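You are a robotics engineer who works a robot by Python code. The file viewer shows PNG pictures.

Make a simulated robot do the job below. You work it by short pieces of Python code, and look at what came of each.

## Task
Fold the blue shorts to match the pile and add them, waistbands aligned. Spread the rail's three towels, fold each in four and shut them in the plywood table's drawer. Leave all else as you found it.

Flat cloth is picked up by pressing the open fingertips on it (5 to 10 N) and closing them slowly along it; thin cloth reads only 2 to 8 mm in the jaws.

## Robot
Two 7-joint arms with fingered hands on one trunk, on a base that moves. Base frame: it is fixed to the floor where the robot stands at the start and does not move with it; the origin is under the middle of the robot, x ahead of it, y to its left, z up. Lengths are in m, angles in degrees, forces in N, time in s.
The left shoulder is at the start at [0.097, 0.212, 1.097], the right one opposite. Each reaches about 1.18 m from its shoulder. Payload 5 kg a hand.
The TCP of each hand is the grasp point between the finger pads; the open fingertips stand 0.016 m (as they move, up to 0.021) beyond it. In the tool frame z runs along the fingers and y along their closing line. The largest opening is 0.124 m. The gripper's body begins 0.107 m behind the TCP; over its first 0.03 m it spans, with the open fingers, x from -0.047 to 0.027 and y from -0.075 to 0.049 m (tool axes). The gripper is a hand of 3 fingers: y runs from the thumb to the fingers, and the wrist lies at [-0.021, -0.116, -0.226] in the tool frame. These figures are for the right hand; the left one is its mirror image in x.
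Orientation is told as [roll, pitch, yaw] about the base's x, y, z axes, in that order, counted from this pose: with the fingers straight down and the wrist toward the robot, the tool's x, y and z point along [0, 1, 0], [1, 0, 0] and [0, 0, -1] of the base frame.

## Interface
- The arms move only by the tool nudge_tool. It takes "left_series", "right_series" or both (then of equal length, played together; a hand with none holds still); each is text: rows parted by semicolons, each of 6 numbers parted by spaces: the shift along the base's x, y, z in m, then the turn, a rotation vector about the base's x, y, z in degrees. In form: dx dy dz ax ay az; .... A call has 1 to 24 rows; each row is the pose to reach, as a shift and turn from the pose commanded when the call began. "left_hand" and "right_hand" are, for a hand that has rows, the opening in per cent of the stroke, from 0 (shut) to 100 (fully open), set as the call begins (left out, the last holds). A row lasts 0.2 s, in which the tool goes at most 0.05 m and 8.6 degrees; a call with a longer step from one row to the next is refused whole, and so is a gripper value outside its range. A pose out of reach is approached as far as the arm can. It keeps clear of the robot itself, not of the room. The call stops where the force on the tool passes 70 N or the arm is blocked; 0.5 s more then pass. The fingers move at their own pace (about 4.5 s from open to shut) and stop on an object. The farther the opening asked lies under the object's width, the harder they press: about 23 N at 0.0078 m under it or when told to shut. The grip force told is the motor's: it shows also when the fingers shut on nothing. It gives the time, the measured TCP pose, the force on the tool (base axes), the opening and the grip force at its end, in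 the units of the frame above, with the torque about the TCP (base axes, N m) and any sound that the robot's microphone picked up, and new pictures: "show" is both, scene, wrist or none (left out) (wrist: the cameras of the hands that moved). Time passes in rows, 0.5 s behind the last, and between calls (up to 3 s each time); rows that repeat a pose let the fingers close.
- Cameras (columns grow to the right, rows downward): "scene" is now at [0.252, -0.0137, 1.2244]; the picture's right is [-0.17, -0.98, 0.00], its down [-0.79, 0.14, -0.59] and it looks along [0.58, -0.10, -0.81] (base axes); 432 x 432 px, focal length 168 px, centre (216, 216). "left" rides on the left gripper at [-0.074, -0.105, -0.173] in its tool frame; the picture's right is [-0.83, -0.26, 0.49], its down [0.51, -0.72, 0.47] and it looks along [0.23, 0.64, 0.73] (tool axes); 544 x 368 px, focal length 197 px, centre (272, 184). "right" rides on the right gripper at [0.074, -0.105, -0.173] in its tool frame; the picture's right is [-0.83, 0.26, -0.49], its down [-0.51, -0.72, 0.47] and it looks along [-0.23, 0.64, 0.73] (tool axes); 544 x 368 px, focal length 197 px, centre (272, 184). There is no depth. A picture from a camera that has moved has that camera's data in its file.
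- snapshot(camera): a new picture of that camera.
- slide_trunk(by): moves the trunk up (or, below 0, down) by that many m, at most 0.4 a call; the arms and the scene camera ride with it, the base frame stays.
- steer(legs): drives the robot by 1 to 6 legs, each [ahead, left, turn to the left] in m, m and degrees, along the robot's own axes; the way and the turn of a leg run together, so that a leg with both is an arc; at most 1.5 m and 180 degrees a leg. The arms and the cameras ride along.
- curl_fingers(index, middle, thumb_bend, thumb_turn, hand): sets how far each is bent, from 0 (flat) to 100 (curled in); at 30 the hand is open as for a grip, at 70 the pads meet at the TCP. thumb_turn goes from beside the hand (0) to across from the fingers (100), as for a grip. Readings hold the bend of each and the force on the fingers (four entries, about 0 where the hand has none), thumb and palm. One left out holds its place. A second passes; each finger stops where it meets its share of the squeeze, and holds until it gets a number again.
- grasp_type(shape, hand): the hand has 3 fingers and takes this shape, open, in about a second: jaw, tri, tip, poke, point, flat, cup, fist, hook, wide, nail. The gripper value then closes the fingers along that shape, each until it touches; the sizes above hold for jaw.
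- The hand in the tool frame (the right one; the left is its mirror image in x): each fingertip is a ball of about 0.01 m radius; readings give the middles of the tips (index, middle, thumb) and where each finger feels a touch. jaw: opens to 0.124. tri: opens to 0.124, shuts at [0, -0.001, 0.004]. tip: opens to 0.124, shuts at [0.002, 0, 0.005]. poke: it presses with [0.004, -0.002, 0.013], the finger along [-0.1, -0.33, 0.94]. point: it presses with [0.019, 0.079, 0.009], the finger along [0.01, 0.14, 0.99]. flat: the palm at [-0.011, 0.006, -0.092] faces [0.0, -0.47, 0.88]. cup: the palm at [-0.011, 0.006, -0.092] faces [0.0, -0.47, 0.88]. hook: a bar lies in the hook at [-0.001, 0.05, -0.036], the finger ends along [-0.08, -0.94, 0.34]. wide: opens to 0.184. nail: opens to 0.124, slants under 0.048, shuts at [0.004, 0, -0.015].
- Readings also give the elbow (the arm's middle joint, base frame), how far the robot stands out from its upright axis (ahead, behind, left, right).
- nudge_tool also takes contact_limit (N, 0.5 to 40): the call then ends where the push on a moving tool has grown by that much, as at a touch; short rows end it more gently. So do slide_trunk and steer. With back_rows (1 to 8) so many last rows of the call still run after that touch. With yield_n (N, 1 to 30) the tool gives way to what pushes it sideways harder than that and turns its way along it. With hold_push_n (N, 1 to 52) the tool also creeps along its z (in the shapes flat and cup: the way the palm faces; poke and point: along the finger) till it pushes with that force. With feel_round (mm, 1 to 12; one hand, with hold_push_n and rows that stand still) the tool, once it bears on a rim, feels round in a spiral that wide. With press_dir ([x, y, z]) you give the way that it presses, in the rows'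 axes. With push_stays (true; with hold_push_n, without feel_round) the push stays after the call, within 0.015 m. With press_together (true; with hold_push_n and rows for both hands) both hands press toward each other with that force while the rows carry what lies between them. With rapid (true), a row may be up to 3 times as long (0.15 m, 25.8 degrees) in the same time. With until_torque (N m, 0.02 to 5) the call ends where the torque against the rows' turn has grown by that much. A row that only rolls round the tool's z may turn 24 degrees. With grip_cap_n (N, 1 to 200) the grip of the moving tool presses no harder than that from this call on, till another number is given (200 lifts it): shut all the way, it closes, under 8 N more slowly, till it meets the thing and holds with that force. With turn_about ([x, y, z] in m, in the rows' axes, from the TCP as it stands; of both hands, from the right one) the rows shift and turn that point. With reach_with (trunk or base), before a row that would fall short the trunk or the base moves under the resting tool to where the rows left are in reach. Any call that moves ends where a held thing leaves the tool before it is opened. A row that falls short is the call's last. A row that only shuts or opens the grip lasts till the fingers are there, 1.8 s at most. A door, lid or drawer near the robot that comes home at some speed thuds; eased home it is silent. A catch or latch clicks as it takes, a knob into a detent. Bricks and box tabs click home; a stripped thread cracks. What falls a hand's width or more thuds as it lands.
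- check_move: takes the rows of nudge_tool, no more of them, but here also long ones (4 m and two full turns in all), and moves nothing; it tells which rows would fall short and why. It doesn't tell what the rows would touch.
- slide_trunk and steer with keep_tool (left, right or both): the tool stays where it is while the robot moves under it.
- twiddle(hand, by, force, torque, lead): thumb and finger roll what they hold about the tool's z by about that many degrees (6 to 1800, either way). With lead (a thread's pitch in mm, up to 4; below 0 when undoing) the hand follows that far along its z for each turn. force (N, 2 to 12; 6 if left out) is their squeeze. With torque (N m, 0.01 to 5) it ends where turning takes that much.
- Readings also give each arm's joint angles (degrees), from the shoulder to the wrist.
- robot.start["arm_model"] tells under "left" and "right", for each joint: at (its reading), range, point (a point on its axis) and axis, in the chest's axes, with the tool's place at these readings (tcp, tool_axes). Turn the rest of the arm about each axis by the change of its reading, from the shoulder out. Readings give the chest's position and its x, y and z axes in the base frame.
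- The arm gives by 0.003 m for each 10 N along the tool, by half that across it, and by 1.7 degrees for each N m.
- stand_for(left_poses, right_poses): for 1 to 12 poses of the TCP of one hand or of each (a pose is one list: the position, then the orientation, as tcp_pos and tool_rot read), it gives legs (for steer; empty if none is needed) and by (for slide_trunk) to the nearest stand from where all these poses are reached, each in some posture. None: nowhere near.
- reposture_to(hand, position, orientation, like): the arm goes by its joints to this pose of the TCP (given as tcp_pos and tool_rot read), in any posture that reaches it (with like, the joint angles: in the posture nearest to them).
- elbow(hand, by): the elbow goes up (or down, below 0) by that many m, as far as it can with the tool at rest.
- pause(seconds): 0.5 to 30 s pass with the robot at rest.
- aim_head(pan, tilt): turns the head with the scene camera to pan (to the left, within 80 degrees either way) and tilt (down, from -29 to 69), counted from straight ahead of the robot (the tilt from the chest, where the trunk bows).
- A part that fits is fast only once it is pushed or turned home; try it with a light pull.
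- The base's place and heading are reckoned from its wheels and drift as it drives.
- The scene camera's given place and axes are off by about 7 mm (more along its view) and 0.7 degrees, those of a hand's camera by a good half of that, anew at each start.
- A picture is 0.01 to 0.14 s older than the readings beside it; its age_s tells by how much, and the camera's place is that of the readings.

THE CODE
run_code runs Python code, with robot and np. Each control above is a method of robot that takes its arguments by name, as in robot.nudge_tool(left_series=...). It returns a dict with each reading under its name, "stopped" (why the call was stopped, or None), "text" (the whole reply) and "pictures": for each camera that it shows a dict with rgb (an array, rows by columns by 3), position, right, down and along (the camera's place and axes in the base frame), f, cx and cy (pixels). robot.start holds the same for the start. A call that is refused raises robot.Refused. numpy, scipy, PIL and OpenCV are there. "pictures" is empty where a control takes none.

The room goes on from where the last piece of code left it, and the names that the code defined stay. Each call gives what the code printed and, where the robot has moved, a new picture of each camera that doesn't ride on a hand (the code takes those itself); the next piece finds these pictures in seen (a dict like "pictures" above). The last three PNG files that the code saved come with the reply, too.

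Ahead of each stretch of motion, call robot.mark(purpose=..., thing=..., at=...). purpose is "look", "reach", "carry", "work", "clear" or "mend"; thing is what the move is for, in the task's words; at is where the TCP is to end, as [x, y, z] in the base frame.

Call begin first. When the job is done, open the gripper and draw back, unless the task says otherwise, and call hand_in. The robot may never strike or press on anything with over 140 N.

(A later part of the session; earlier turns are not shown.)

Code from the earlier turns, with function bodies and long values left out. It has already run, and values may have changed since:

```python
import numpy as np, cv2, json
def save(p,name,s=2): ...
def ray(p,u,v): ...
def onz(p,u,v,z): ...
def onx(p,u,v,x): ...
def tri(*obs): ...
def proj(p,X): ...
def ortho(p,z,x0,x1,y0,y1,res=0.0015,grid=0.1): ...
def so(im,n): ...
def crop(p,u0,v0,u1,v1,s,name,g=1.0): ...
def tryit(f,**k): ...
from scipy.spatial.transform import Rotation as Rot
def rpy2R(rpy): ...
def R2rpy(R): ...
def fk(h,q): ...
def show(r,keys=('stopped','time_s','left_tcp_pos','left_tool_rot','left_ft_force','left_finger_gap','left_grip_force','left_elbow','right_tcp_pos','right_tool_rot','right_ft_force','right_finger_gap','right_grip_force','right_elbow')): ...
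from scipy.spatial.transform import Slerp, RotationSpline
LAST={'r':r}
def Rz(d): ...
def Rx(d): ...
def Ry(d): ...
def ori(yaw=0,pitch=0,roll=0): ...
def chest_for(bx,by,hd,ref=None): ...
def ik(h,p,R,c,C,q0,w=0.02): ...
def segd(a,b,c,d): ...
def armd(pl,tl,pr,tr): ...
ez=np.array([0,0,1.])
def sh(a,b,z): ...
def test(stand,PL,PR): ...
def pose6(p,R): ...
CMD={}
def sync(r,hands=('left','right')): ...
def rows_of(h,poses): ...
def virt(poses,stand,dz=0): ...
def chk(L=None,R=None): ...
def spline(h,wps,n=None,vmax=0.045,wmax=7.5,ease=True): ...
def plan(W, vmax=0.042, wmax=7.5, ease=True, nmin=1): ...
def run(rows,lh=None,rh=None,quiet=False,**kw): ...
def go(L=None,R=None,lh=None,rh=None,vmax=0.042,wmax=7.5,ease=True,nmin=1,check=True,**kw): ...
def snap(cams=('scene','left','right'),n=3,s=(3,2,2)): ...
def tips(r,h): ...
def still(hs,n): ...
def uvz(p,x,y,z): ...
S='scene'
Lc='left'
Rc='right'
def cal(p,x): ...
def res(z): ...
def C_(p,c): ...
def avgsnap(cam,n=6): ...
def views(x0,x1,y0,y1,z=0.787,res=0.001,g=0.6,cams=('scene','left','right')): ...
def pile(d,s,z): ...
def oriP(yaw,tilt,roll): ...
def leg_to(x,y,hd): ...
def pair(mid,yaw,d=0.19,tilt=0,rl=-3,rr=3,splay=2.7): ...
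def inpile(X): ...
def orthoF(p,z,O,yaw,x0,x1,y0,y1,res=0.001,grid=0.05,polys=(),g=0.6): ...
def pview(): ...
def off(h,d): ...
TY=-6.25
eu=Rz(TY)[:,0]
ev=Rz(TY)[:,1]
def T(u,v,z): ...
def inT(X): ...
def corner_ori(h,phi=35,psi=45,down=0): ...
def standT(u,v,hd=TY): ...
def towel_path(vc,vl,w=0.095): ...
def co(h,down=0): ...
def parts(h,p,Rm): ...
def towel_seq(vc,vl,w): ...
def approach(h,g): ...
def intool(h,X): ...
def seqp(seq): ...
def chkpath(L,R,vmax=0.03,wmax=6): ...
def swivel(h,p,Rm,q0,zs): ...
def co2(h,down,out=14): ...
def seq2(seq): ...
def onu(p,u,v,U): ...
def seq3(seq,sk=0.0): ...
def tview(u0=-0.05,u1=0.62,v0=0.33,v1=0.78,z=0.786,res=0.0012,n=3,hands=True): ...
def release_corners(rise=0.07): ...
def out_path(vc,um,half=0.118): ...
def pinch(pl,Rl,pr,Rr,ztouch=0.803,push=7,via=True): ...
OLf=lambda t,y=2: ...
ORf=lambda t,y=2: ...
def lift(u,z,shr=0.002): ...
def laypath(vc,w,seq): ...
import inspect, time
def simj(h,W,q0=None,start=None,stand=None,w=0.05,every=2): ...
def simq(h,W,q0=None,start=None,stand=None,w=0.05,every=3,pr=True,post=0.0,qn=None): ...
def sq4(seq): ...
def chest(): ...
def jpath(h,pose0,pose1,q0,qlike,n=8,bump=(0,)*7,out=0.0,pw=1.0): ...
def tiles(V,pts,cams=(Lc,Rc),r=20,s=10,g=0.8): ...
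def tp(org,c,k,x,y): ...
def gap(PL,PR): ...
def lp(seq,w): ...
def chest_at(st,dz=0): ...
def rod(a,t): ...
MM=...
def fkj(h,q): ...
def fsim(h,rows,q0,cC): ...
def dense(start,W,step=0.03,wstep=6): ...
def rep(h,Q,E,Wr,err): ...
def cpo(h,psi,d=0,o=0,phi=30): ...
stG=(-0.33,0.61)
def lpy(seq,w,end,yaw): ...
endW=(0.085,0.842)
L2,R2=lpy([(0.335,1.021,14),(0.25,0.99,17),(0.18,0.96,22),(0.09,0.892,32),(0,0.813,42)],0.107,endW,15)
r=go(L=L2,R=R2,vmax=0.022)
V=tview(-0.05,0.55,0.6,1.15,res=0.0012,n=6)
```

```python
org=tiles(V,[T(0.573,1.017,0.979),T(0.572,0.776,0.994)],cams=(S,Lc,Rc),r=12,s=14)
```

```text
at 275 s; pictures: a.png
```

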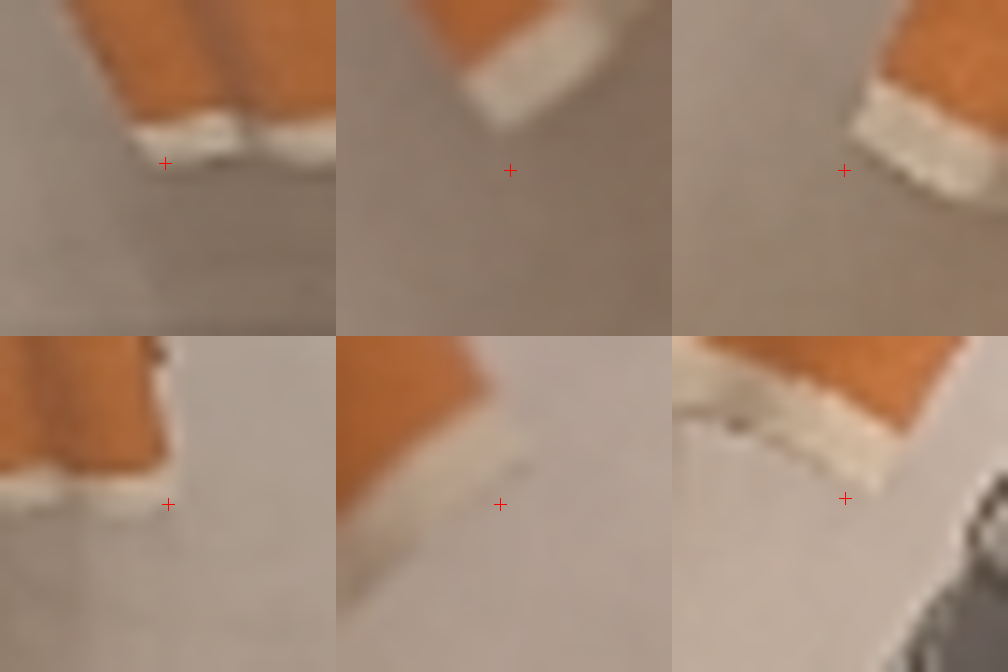

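```python
BL=tri(tp(org,S,0,152,166),tp(org,Lc,0,503,135),tp(org,Rc,0,846,133)); BR=tri(tp(org,S,1,178,510),tp(org,Lc,1,533,450),tp(org,Rc,1,874,492))
cl,cr=inT(BL[0]),inT(BR[0]); print(cl.round(4),BL[1],cr.round(4),BR[1])
PS={Lc:54,Rc:60}
gol=T(0.577,cl[1]-0.028,cl[2]+0.028); gor=T(0.577,cr[1]+0.028,cr[2]+0.028)
x,y,hd=LAST['r']['robot x, y, heading']; b0=inT([x,y,0]); print(b0)
D=T(*stG,0)-T(b0[0],b0[1],0)
f3=Rz(TY+15)[:,0]; l3=Rz(TY+15)[:,1]
def mk(bL,bR,pw=(0.95,0.95),out=(0.0,0.0)):
    W={}
    for h,g,sg,bump,like,pw_,o_ in ((Lc,gol,1,bL,[50,24,1,60,-40,80,4],pw[0],out[0]),(Rc,gor,-1,bR,[48,-3,-18,70,-49,48,-5],pw[1],out[1])):
        p,Rm=CMD[h]; Rg=cpo(h,PS[h]); pre=g-0.095*eu+sg*(0.008 if h==Lc else 0.035)*ev-0.02*ez-D
        p=p+0.004*ez
        p0=(p-0.024*f3+0.004*ez+sg*0.012*l3,Rm); p1=(p-0.008*f3+0.06*ez+sg*0.015*l3,Rm)
        P,qa,qb=jpath(h,p1,(pre,Rg),LAST['r'][h+'_joint angles'],like,bump=bump,out=o_,pw=pw_)
        W[h]=[p0,p1]+P
    return W
def look(W):
    for h in W:
        for p_,R_ in W[h][2:]: print('  ',inT(p_).round(3),{k:v.tolist() for k,v in parts(h,p_,R_).items() if k in('cam','wrist','thumb')})
        print(rep(h,*fsim(h,dense(CMD[h],W[h]),LAST['r'][h+'_joint angles'],chest())))
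    print([float(gap(a,b)) for a,b in zip(W[Lc],W[Rc])])
W2=mk((14,2,0,8,0,0,0),(14,4,10,8,6,0,-4)); look(W2)
```

```text
[0.5613 1.0139 0.9853] [0.0007, 0.0027, 0.0024] [0.5625 0.7693 0.9972] [0.0007, 0.0018, 0.0014]
[-0.3557  0.5237  0.    ]
   [0.159 0.943 0.95 ] {'cam': [-0.037, 0.853, 0.943], 'wrist': [-0.095, 0.943, 0.965], 'thumb': [0.133, 0.944, 0.899]}
   [0.245 0.929 1.027] {'cam': [0.051, 0.867, 0.956], 'wrist': [-0.003, 0.96, 0.978], 'thumb': [0.233, 0.94, 0.972]}
   [0.309 0.917 1.089] {'cam': [0.133, 0.886, 0.97], 'wrist': [0.081, 0.979, 0.995], 'thumb': [0.311, 0.937, 1.036]}
   [0.36  0.91  1.125] {'cam': [0.205, 0.909, 0.975], 'wrist': [0.154, 1.001, 1.006], 'thumb': [0.372, 0.937, 1.077]}
   [0.401 0.906 1.129] {'cam': [0.267, 0.935, 0.964], 'wrist': [0.216, 1.025, 1.001], 'thumb': [0.42, 0.94, 1.087]}
   [0.434 0.906 1.102] {'cam': [0.314, 0.962, 0.932], 'wrist': [0.265, 1.049, 0.976], 'thumb': [0.457, 0.943, 1.065]}
   [0.453 0.906 1.052] {'cam': [0.345, 0.986, 0.884], 'wrist': [0.299, 1.072, 0.934], 'thumb': [0.481, 0.945, 1.02]}
   [0.456 0.908 0.993] {'cam': [0.359, 1.008, 0.829], 'wrist': [0.319, 1.093, 0.885], 'thumb': [0.487, 0.946, 0.965]}
l elb v[0.86,0.95] zmin 0.87 | wrist v<=1.09 z>=0.89 | lim 7 step 7 err 0.0000 end [ 45.  26.   5.  59. -35.  82.   8.]
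   [0.22  0.754 1.   ] {'cam': [0.005, 0.743, 1.01], 'wrist': [-0.003, 0.638, 1.04], 'thumb': [0.193, 0.738, 0.953]}
   [0.303 0.759 1.126] {'cam': [0.094, 0.731, 1.082], 'wrist': [0.085, 0.628, 1.116], 'thumb': [0.29, 0.739, 1.074]}
   [0.361 0.745 1.229] {'cam': [0.171, 0.705, 1.136], 'wrist': [0.156, 0.604, 1.175], 'thumb': [0.363, 0.721, 1.178]}
   [0.406 0.722 1.288] {'cam': [0.241, 0.671, 1.16], 'wrist': [0.217, 0.574, 1.203], 'thumb': [0.419, 0.692, 1.241]}
   [0.445 0.698 1.292] {'cam': [0.303, 0.635, 1.142], 'wrist': [0.27, 0.543, 1.191], 'thumb': [0.465, 0.664, 1.25]}
   [0.475 0.681 1.237] {'cam': [0.351, 0.602, 1.08], 'wrist': [0.311, 0.516, 1.134], 'thumb': [0.499, 0.643, 1.203]}
   [0.483 0.674 1.135] {'cam': [0.373, 0.576, 0.978], 'wrist': [0.33, 0.495, 1.038], 'thumb': [0.511, 0.633, 1.106]}
   [0.456 0.676 1.005] {'cam': [0.359, 0.559, 0.852], 'wrist': [0.319, 0.481, 0.917], 'thumb': [0.487, 0.635, 0.981]}
r elb v[0.12,0.20] zmin 0.93 | wrist v<=0.64 z>=0.91 | lim 21 step 7 err 0.0000 end [  89.   23. -108.   79. -107.  -56.  104.]
[0.108, 0.114, 0.136, 0.164, 0.182, 0.208, 0.22, 0.211, 0.19, 0.179]
at 275 s; pictures: none, as the robot has not moved
```

```python
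rng=np.random.default_rng(0)
def plen(start,W):
    a=start;l=0;an=0
    for b in W: l+=np.linalg.norm(b[0]-a[0]); an+=np.degrees(Rot.from_matrix(b[1]@a[1].T).magnitude()); a=b
    return l,an
def via(a,b,x,K=2):
    "K via poses between a and b, offsets x (K x 6: m, deg)"
    x=np.reshape(x,(K,6)); sl=Slerp([0,1],Rot.from_matrix([a[1],b[1]]))
    return [(a[0]+(b[0]-a[0])*(k+1)/(K+1)+x[k,0]*eu+x[k,1]*ev+x[k,2]*ez,Rot.from_rotvec(x[k,3]*eu+x[k,4]*ev+x[k,5]*ez,degrees=True).as_matrix()@sl((k+1)/(K+1)).as_matrix()) for k in range(K)]+[b]
def cem(f,mu,sd,it=8,n=40,el=8,seed=0):
    g=np.random.default_rng(seed); mu=np.array(mu,float); sd=np.array(sd,float); best=(f(mu),mu.copy())
    for i in range(it):
        X=mu+sd*g.standard_normal((n,len(mu))); X[0]=best[1]; F=np.array([f(x) for x in X]); o=np.argsort(F)
        if F[o[0]]<best[0]: best=(F[o[0]],X[o[0]].copy())
        mu=X[o[:el]].mean(0); sd=0.6*X[o[:el]].std(0)+0.3*sd
    return best
HP=np.array([(0.074,-0.105,-0.173),(0,-0.055,0.003),(0,0.055,0.005),(0,-0.07,-0.08)])
def lowest(h,rows): 
    pts=HP*[1 if h==Rc else -1,1,1]; return min((p+pts@Rm.T)[:,2].min() for p,Rm in rows)
def trans_cost(h,head,a,b,x,q0,cC,sign6=1,K=2,zlow=0.84,vmax=1.16,extra=None):
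    W=via(a,b,x,K); rows=dense(a,W,0.04,8); Q,E,Wr,err=fsim(h,rows,q0,cC); m=MM[h]
    lim=min((Q-m['lo']).min(),(m['hi']-Q).min()); st=np.abs(np.diff(np.vstack([q0,Q]),axis=0)); l,an=plen(a,W)
    c=l+an/300+st.sum()/900+max(0,st.max()-11)/10+max(0,8-lim)/5+100*max(0,err-0.001)
    c+=0 if Q[-1,5]*sign6>0 else 1+abs(Q[-1,4])/100
    c+=20*max(0,zlow-lowest(h,rows[1:-1]))+20*max(0,E[:,1].max()-vmax)+20*max(0,(np.where(E[:,0]>-0.11,0.91-E[:,2],0)).max())
    if extra: c+=extra(Q,E,Wr,rows)
    return c
t0=time.time(); W3={}
for h in (Lc,Rc):
    head=W2[h][:2]; q1=fsim(h,dense(CMD[h],head),LAST['r'][h+'_joint angles'],chest())[0][-1]
    a,b=head[-1],W2[h][-1]
    ex=(lambda Q,E,Wr,rows:20*max(0,max(inT(p)[1] for p,_ in rows)-0.765)) if h==Rc else (lambda Q,E,Wr,rows:20*max(0,0.9-min(inT(p)[1] for p,_ in rows)))
    f=lambda x:trans_cost(h,head,a,b,x,q1,chest(),extra=ex)
    res=min((cem(f,[0,0,0.04,0,10,0]*2,[0.03,0.03,0.04,20,20,20]*2,seed=s) for s in range(2)),key=lambda t:t[0])
    W3[h]=head+via(a,b,res[1]); print(h,round(res[0],2),res[1].round(2),plen(a,W3[h][2:]))
look(W3); print(time.time()-t0)
```

```text
left 1.16 [ 0.01 -0.    0.02 -0.74  2.79 -5.69  0.04  0.    0.06  2.12  1.52 -7.87] (np.float64(0.444613648815712), np.float64(100.27999589030111))
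right 2.24 [  0.05   0.01   0.03 -13.45  21.73   0.98  -0.03  -0.03   0.02 -13.52
  31.81  27.51] (np.float64(0.4049594331648077), np.float64(132.38945451922456))
   [0.188 0.94  0.94 ] {'cam': [-0.02, 0.895, 0.906], 'wrist': [-0.062, 0.989, 0.941], 'thumb': [0.167, 0.954, 0.889]}
   [0.362 0.926 1.014] {'cam': [0.19, 0.969, 0.891], 'wrist': [0.16, 1.062, 0.939], 'thumb': [0.371, 0.958, 0.968]}
   [0.456 0.908 0.993] {'cam': [0.359, 1.008, 0.829], 'wrist': [0.319, 1.093, 0.885], 'thumb': [0.487, 0.946, 0.965]}
l elb v[0.86,1.00] zmin 0.90 | wrist v<=1.09 z>=0.89 | lim 7 step 7 err 0.0000 end [ 45.  27.   2.  59. -33.  81.   7.]
   [0.277 0.712 0.952] {'cam': [0.068, 0.693, 1.003], 'wrist': [0.077, 0.609, 1.072], 'thumb': [0.246, 0.677, 0.92]}
   [0.307 0.658 0.98 ] {'cam': [0.161, 0.5, 0.988], 'wrist': [0.213, 0.434, 1.059], 'thumb': [0.314, 0.615, 0.943]}
   [0.456 0.676 1.005] {'cam': [0.359, 0.559, 0.852], 'wrist': [0.319, 0.481, 0.917], 'thumb': [0.487, 0.635, 0.981]}
r elb v[0.03,0.31] zmin 0.88 | wrist v<=0.63 z>=0.91 | lim 21 step 9 err 0.0000 end [ 43.   2. -24.  79. -49.  42.  -4.]
[0.108, 0.114, 0.178, 0.224, 0.179]
11.222812414169312
at 275 s; pictures: none, as the robot has not moved
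```

```python
def simgo(W,vmax=0.04,wmax=7.5,start=None,q0=None,cC=None):
    old=dict(CMD)
    if start: CMD.update(start)
    rows=plan(W,vmax,wmax); CMD.update(old); out={}
    for h in W:
        Q,E,Wr,err=fsim(h,rows[h],q0[h] if q0 else LAST['r'][h+'_joint angles'],cC or chest()); print(rep(h,Q,E,Wr,err),'elb',E[-1].round(2),'low %.3f'%lowest(h,rows[h])); out[h]=Q[-1]
    return out
q1=simgo({h:W3[h][:2] for h in W3},0.025)
q2=simgo({h:W3[h][2:] for h in W3},0.035,start={h:W3[h][1] for h in W3},q0=q1)
ok=chkpath(W3[Lc],W3[Rc]); print(ok)
if ok.startswith('every') and q2[Lc][5]>0 and q2[Rc][5]>0:
    robot.mark(purpose='clear',thing='white towel',at=list(W3[Lc][1][0].round(3)))
    r=run({h:[(CMD[h][0]+0.002*ez*i,CMD[h][1]) for i in (0,0,0,1,2)] for h in (Lc,Rc)},lh=22,rh=22,quiet=True)
    r=go(L=W3[Lc][:2],R=W3[Rc][:2],vmax=0.025,ease=False)
    robot.mark(purpose='reach',thing='orange towel',at=list((W3[Lc][-1][0]+D).round(3)))
    if not r['stopped']: r=go(L=W3[Lc][2:],R=W3[Rc][2:],lh=66,rh=66,vmax=0.035)
    print(r['left_joint angles'],r['right_joint angles'],r['stands out'])
    V=snap(s=(2,2,2))
```

```text
l elb v[0.86,0.90] zmin 0.97 | wrist v<=0.93 z>=0.91 | lim 7 step 3 err 0.0000 end [-30.  19.  22. 137. -17. -16.  49.] elb [-0.63  0.9   0.99] low 0.778
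r elb v[0.19,0.20] zmin 0.93 | wrist v<=0.63 z>=0.91 | lim 21 step 2 err 0.0004 end [ 59.  19. -98. 123. -43. -88.  84.] elb [-0.02  0.2   0.94] low 0.778
l elb v[0.91,1.00] zmin 0.90 | wrist v<=1.09 z>=0.89 | lim 8 step 6 err 0.0004 end [ 45.  28.   2.  59. -32.  81.   7.] elb [-0.1   0.96  0.94] low 0.829
r elb v[0.03,0.32] zmin 0.87 | wrist v<=0.63 z>=0.92 | lim 21 step 11 err 0.0001 end [ 43.   1. -23.  79. -50.  43.  -4.] elb [-0.09  0.32  0.88] low 0.847
every row is in reach
>> ["left joints allow a turn about the tool's z of: [90.0, -30.0]", "right joints allow a turn about the tool's z of: [150.0, -150.0]"]
stopped=None | time_s=278.6 | Ltcp_pos=[0.7702, 0.5617, 0.8766] | Ltool_rot=[-3.1, -41.8, 8.8] | Lft_force=[0.2, -1.7, -1.5] | Lfinger_gap=0.0276 | Lgrip_force=0.2 | Lelbow=[0.0909, 0.5842, 0.9939] | Rtcp_pos=[0.8069, 0.3202, 0.877] | Rtool_rot=[2.9, -41.9, 8.9] | Rft_force=[-0.5, -0.6, -0.3] | Rfinger_gap=0.0272 | Rgrip_force=0.0 | Relbow=[0.6201, -0.1889, 0.94]
>> ["left joints allow a turn about the tool's z of: [80.0, -40.0]", "right joints allow a turn about the tool's z of: [130.0, -150.0]"]
stopped=None | time_s=283.6 | Ltcp_pos=[1.1734, 0.4675, 0.994] | Ltool_rot=[109.9, -30.9, -131.8] | Lft_force=[3.0, -3.5, -1.9] | Lfinger_gap=0.08 | Lgrip_force=0.0 | Lelbow=[0.6249, 0.583, 0.9379] | Rtcp_pos=[1.148, 0.2373, 1.0057] | Rtool_rot=[-106.5, -25.6, 117.8] | Rft_force=[-1.4, 0.3, 0.0] | Rfinger_gap=0.0836 | Rgrip_force=0.1 | Relbow=[0.5661, -0.0612, 0.8811]
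>> ["left joints allow a turn about the tool's z of: [330.0, -320.0]", "right joints allow a turn about the tool's z of: [220.0, -50.0]"]
[44.8, 27.9, 1.6, 59.3, -31.7, 80.8, 7.2] [43.5, 1.6, -23.3, 78.3, -48.5, 43.1, -4.8] [0.86, 0.26, 0.64, 0.29]
at 284 s; pictures: scene, s.png, l.png, r.png
```

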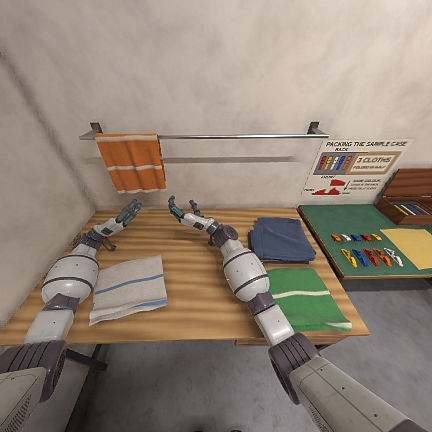

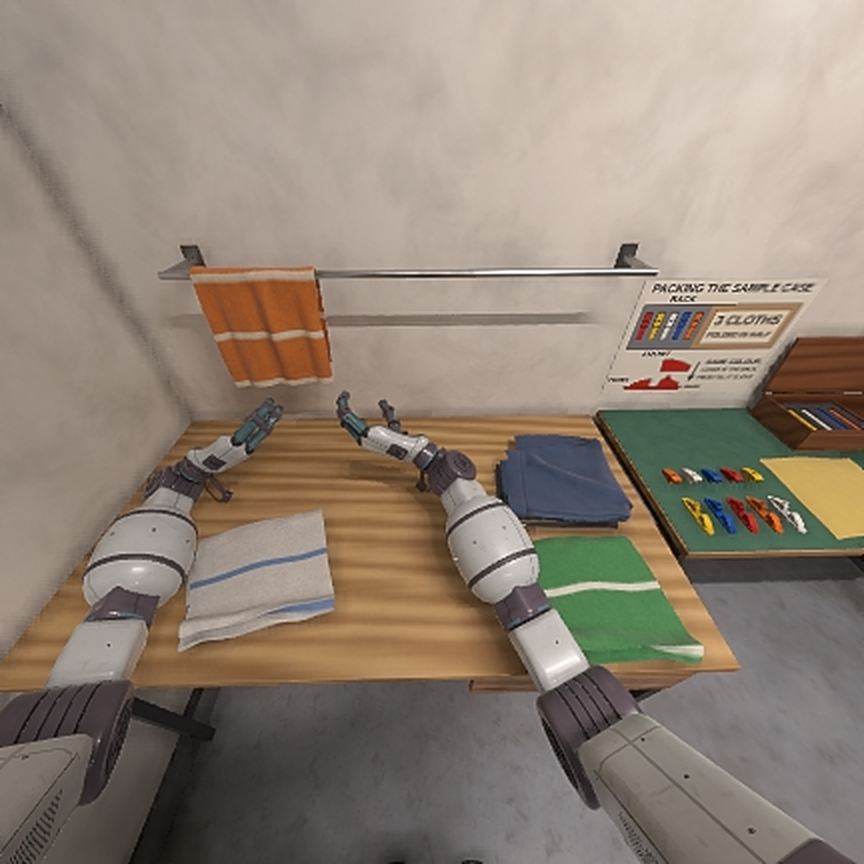

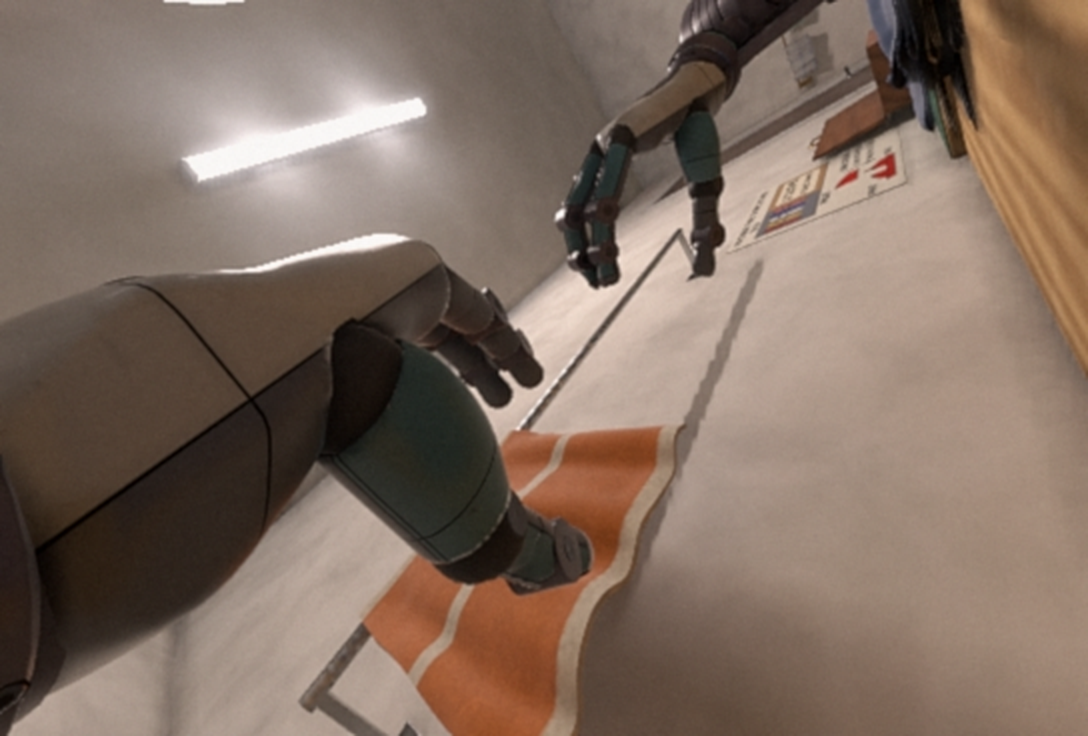

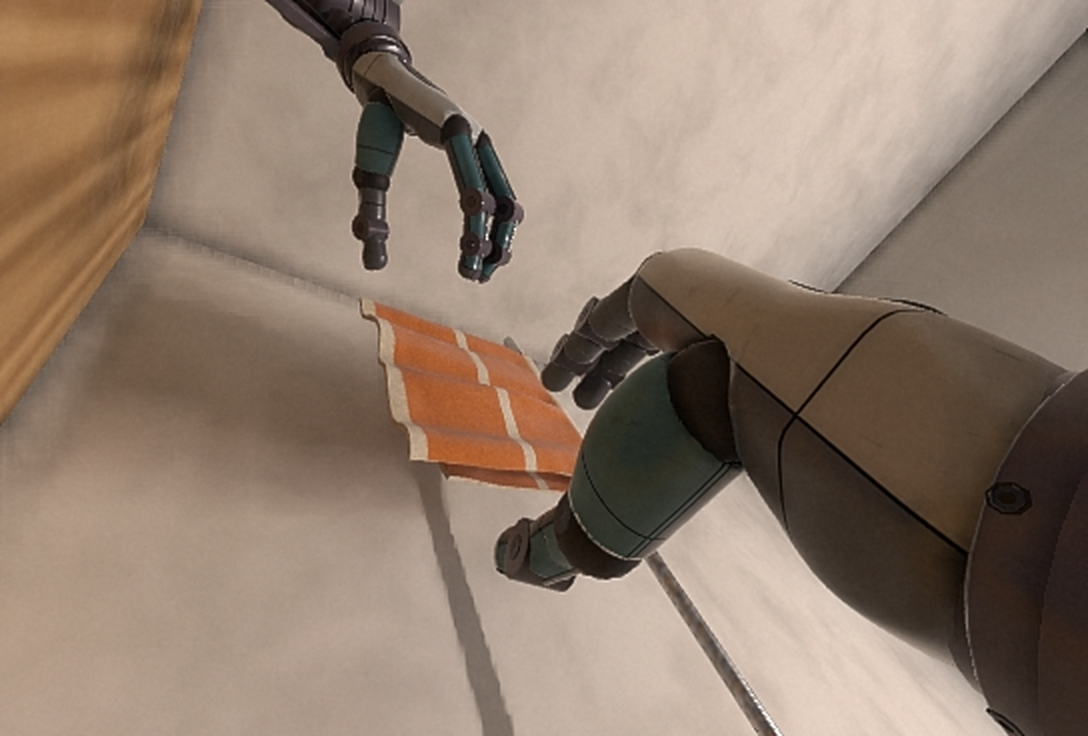

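```python
robot.mark(purpose='reach',thing='orange towel',at=list((CMD[Lc][0]+D).round(3)))
r=robot.steer(legs=[leg_to(*standT(-0.33,0.605))]); sync(r); show(r); x,y,hd=r['robot x, y, heading']; print(inT([x,y,0]),hd,r['stands out'])
print(inT(CMD[Lc][0]),inT(CMD[Rc][0]))
V={c:avgsnap(c,6) for c in (S,Lc,Rc)}
org=tiles(V,[T(0.57,*cl[1:]),T(0.57,*cr[1:])],r=25,s=8)
G=lambda a:(255*(a/255.)**0.7).astype(np.uint8)
so(cv2.resize(G(np.hstack([V['left']['rgb'],V['right']['rgb']])),None,fx=1.5,fy=1.5,interpolation=cv2.INTER_CUBIC),'h.png')
```

```text
stopped=None | time_s=285.4 | Ltcp_pos=[1.2076, 0.5474, 0.9925] | Ltool_rot=[109.8, -31.0, -131.6] | Lft_force=[3.4, -3.0, -2.3] | Lfinger_gap=0.08 | Lgrip_force=0.1 | Lelbow=[0.658, 0.6611, 0.9382] | Rtcp_pos=[1.1829, 0.3166, 1.0049] | Rtool_rot=[-106.3, -25.6, 117.7] | Rft_force=[-0.9, 0.4, -0.5] | Rfinger_gap=0.0836 | Rgrip_force=0.0 | Relbow=[0.6011, 0.016, 0.8799]
[-0.3338  0.6059  0.    ] -6.3 [0.86, 0.26, 0.64, 0.29]
[0.4821 0.9908 0.9925] [0.4827 0.7587 1.0049]
at 285 s; pictures: scene, a.png, h.png
```

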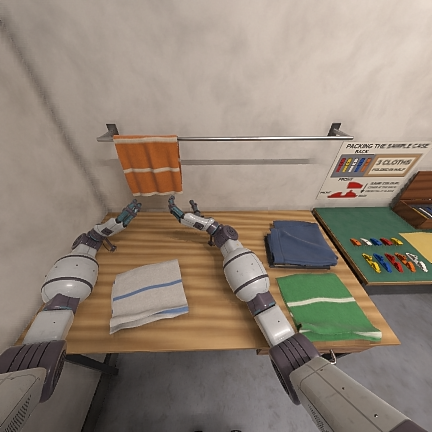

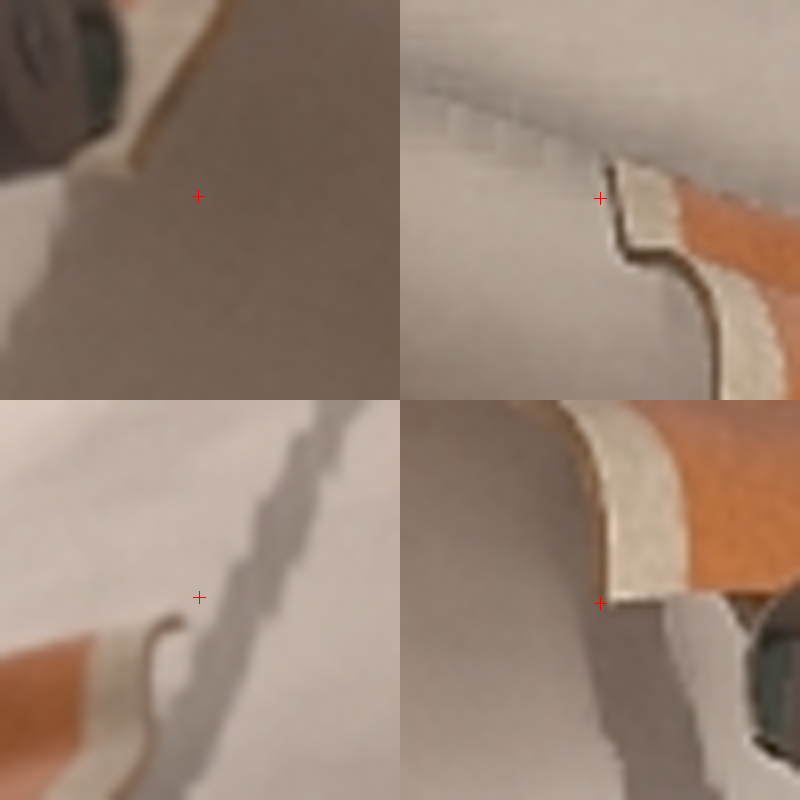

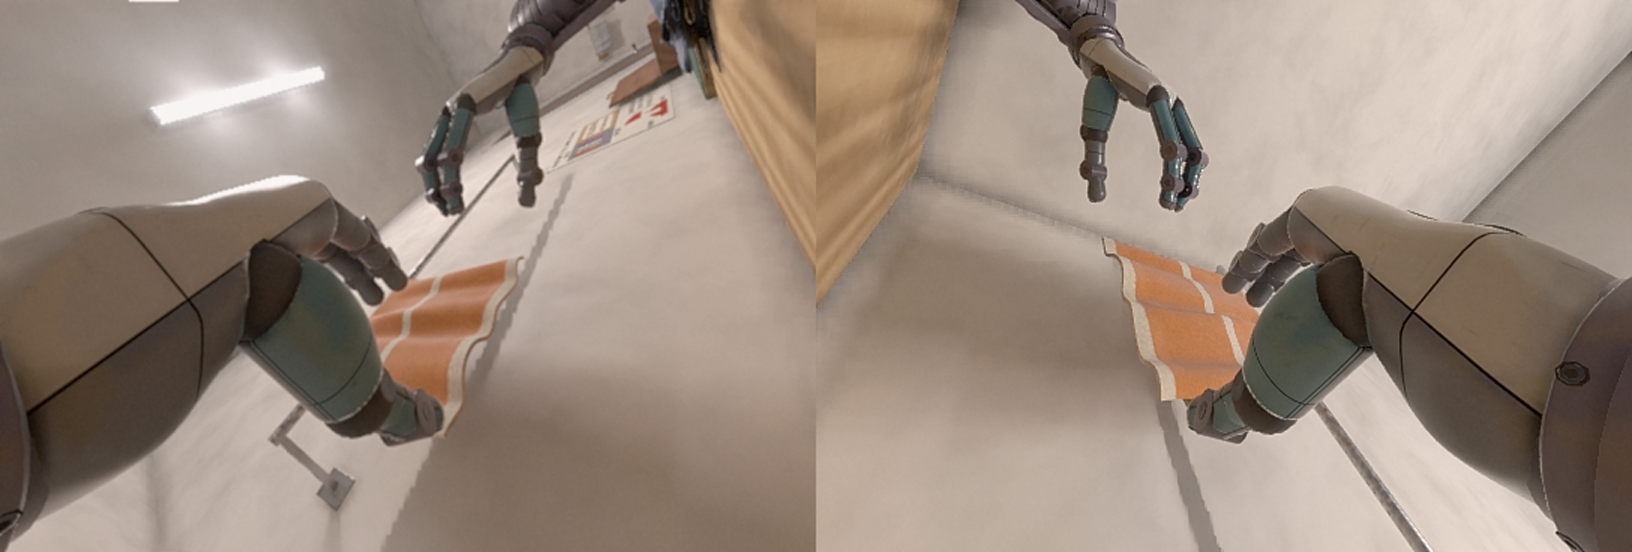

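```python
BL=tri(tp(org,Lc,0,137,174),tp(org,Rc,0,606,158)); BR=tri(tp(org,Lc,1,187,620),tp(org,Rc,1,602,604))
cl,cr=inT(BL[0]),inT(BR[0]); print(cl.round(4),BL[1],cr.round(4),BR[1])
gol=T(cl[0]+0.004,cl[1]-0.028,cl[2]+0.028); gor=T(cr[0]+0.004,cr[1]+0.028,cr[2]+0.028)
A={}
for h,g,X in ((Lc,gol,BL[0]),(Rc,gor,BR[0])):
    Rg=cpo(h,PS[h]); A[h]=[(g-0.042*Rg[:,2]-0.005*Rg[:,1],Rg),(g,Rg)]
    print(h,(Rg.T@(X-g)).round(4),[inT(a[0]).round(3) for a in A[h]],parts(h,*A[h][0])['wrist'])
q=simgo(A,0.02); print(chkpath(A[Lc],A[Rc]))
```

```text
[0.5593 1.018  0.9846] [0.0017, 0.0017] [0.5739 0.7721 1.001 ] [0.0004, 0.0004]
left [-0.0062 -0.0319 -0.023 ] [array([0.529, 1.011, 0.998]), array([0.563, 0.99 , 1.013])] [0.392 1.196 0.889]
right [ 0.0102 -0.0311 -0.0226] [array([0.544, 0.778, 1.016]), array([0.578, 0.8  , 1.029])] [0.406 0.583 0.928]
l elb v[1.03,1.05] zmin 0.94 | wrist v<=1.19 z>=0.88 | lim 28 step 5 err 0.0004 end [ 60.  26.  -3.  40. -35.  86.   4.] elb [0.02 1.03 1.  ] low 0.829
r elb v[0.40,0.45] zmin 0.89 | wrist v<=0.60 z>=0.92 | lim 18 step 4 err 0.0002 end [ 56.  -5. -21.  59. -47.  47.  -9.] elb [0.03 0.45 0.94] low 0.853
every row is in reach
at 285 s; pictures: scene
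```

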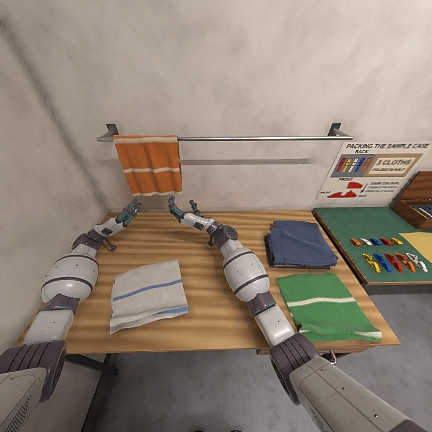

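```python
robot.mark(purpose='reach',thing='orange towel',at=list(gol.round(3)))
r=go(L=A[Lc],R=A[Rc],vmax=0.018); print(r['stands out'],r['left_joint angles'],r['right_joint angles'])
def hview(n=3):
    V={c:avgsnap(c,n) for c in (Lc,Rc)}
    so(cv2.resize(G(np.hstack([V['left']['rgb'],V['right']['rgb']])),None,fx=1.5,fy=1.5,interpolation=cv2.INTER_CUBIC),'h.png'); return V
V=hview()
```

```text
stopped=None | time_s=287.3 | Ltcp_pos=[1.2876, 0.5366, 1.0129] | Ltool_rot=[109.7, -30.6, -131.7] | Lft_force=[3.4, -3.3, -2.4] | Lfinger_gap=0.08 | Lgrip_force=0.1 | Lelbow=[0.7499, 0.634, 0.997] | Rtcp_pos=[1.2815, 0.3468, 1.0296] | Rtool_rot=[-106.4, -25.7, 117.7] | Rft_force=[-1.8, 0.1, -0.3] | Rfinger_gap=0.0832 | Rgrip_force=0.1 | Relbow=[0.702, 0.0341, 0.948]
>> ["left joints allow a turn about the tool's z of: [160.0, -330.0]", "right joints allow a turn about the tool's z of: [220.0, -50.0]"]
[0.96, 0.26, 0.64, 0.28] [59.7, 25.9, -2.9, 40.3, -34.6, 86.1, 4.4] [58.0, -1.5, -28.3, 58.9, -37.1, 44.3, -13.4]
at 288 s; pictures: scene, h.png
```

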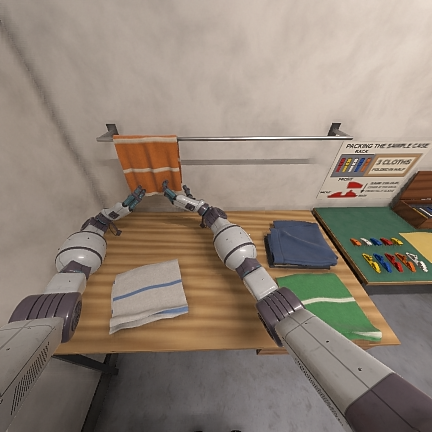

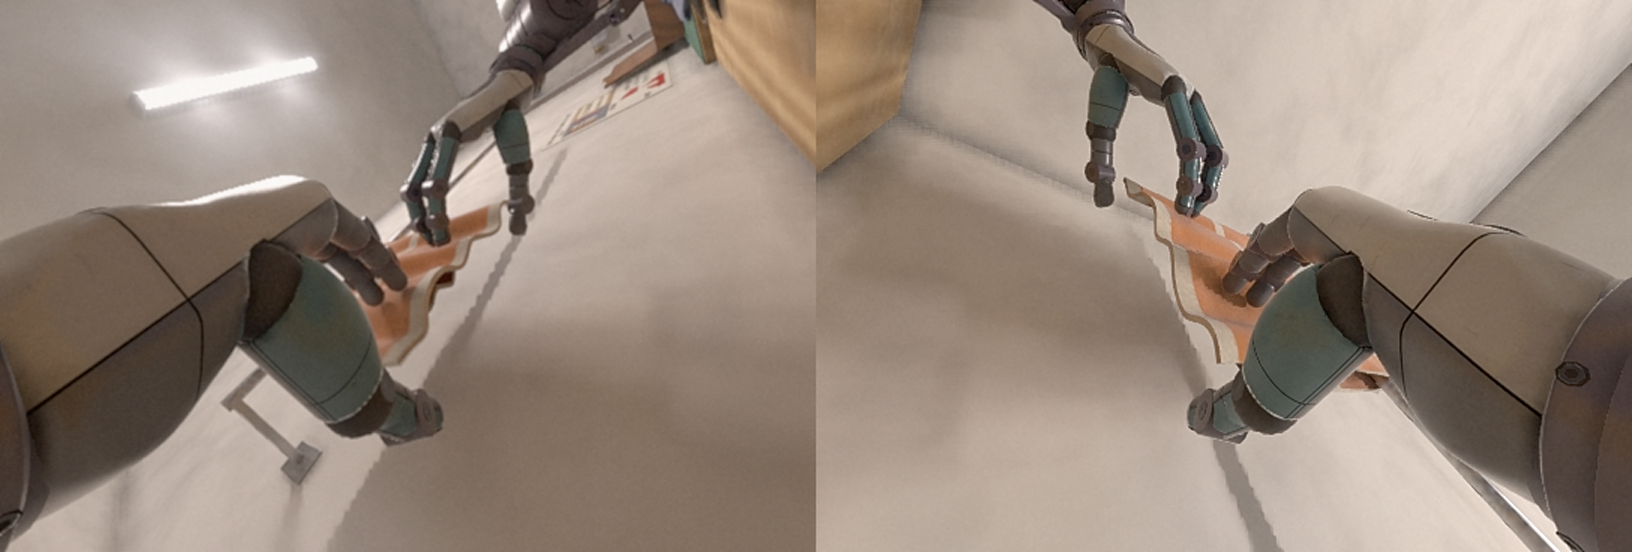

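```python
X,e=tri((V[Lc],386/1.5,368/1.5),(V[Rc],(1124-816)/1.5,178/1.5)); print(inT(X).round(4),e,intool(Lc,X).round(4))
X,e=tri((V[Lc],507/1.5,200/1.5),(V[Rc],(1219-816)/1.5,363/1.5)); print(inT(X).round(4),e,intool(Rc,X).round(4))
a=np.hstack([V[Lc]['rgb'][90:300,220:380],V[Rc]['rgb'][90:300,170:330]]); so(cv2.resize(G(a),None,fx=4.5,fy=4.5,interpolation=cv2.INTER_CUBIC),'a.png')
```

```text
[0.5585 1.0231 0.9888] [0.0029, 0.0029] [ 0.0006 -0.0342 -0.0246]
[0.5754 0.7729 1.0024] [0.0015, 0.0015] [ 0.0102 -0.0306 -0.0202]
at 288 s; pictures: a.png
```

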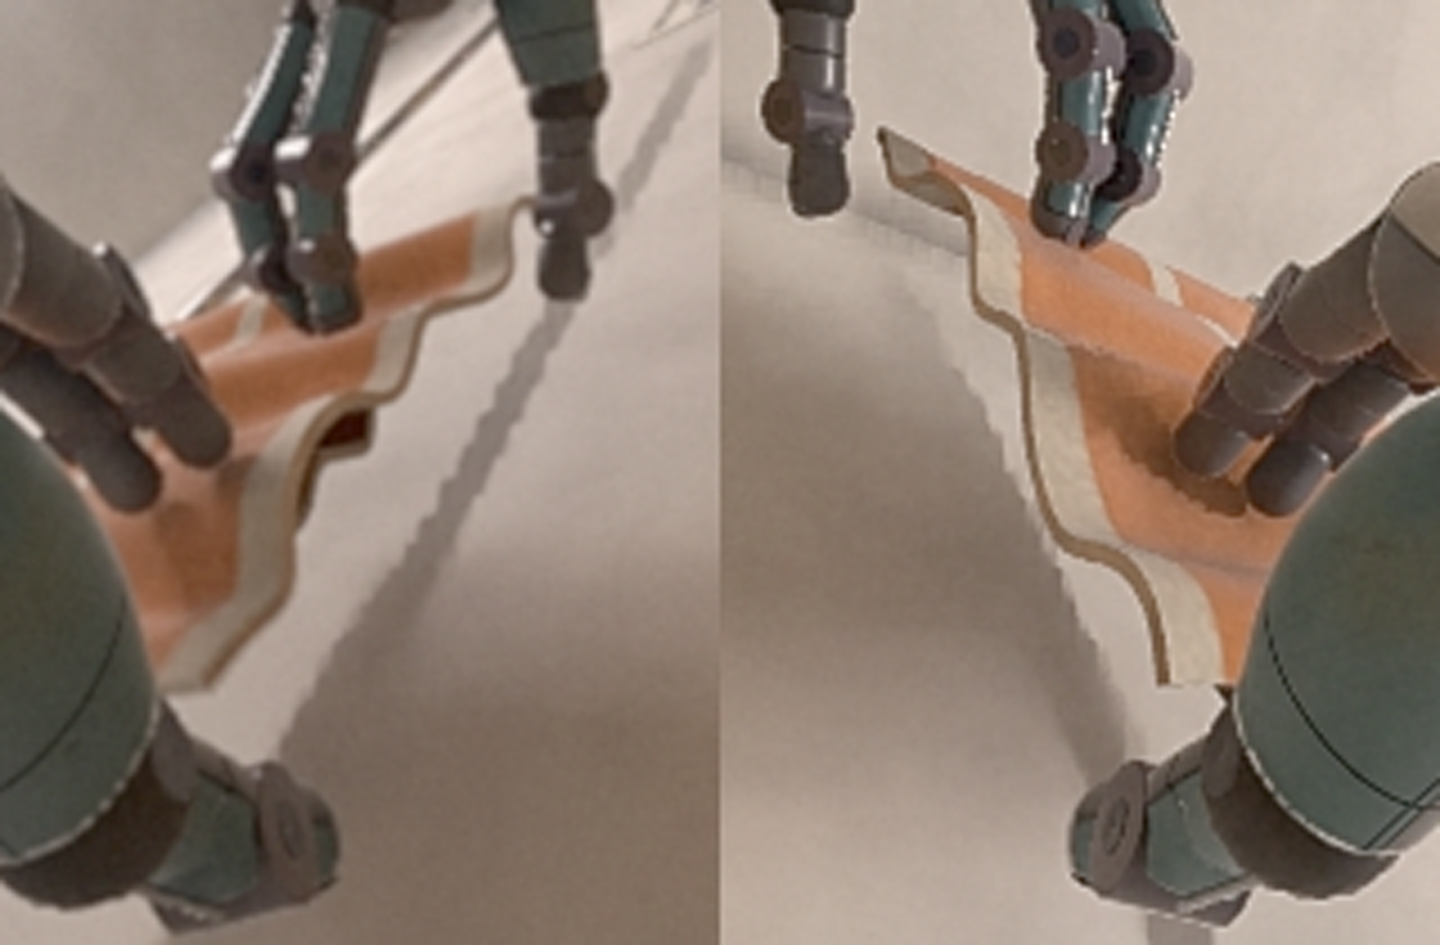

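```python
robot.mark(purpose='work',thing='orange towel',at=list(gol.round(3)))
r=run(still((Lc,Rc),13),lh=0,rh=0)
print(r['left_fingertips'],r['right_fingertips'])
V=hview()
a=np.hstack([V[Lc]['rgb'][90:300,220:380],V[Rc]['rgb'][90:300,170:330]]); so(cv2.resize(G(a),None,fx=4.5,fy=4.5,interpolation=cv2.INTER_CUBIC),'a.png')
```

```text
stopped=None | time_s=294.0 | Ltcp_pos=[1.288, 0.5366, 1.0131] | Ltool_rot=[109.7, -30.5, -131.7] | Lft_force=[3.3, -3.3, -2.0] | Lfinger_gap=0.0 | Lgrip_force=23.2 | Lelbow=[0.7499, 0.634, 0.997] | Rtcp_pos=[1.2816, 0.3467, 1.0297] | Rtool_rot=[-106.4, -25.7, 117.6] | Rft_force=[-1.6, 0.7, 0.1] | Rfinger_gap=0.0 | Rgrip_force=23.1 | Relbow=[0.702, 0.0341, 0.948]
>> ["left joints allow a turn about the tool's z of: [160.0, -330.0]", "right joints allow a turn about the tool's z of: [220.0, -50.0]"]
[[-0.0046, 0.0031, 0.0058], [0.0144, 0.0021, 0.0049], [0.0008, -0.0132, 0.0046]] [[0.0104, 0.0032, 0.0048], [-0.015, 0.0008, 0.0053], [-0.0008, -0.0129, 0.004]]
at 294 s; pictures: scene, h.png, a.png
```

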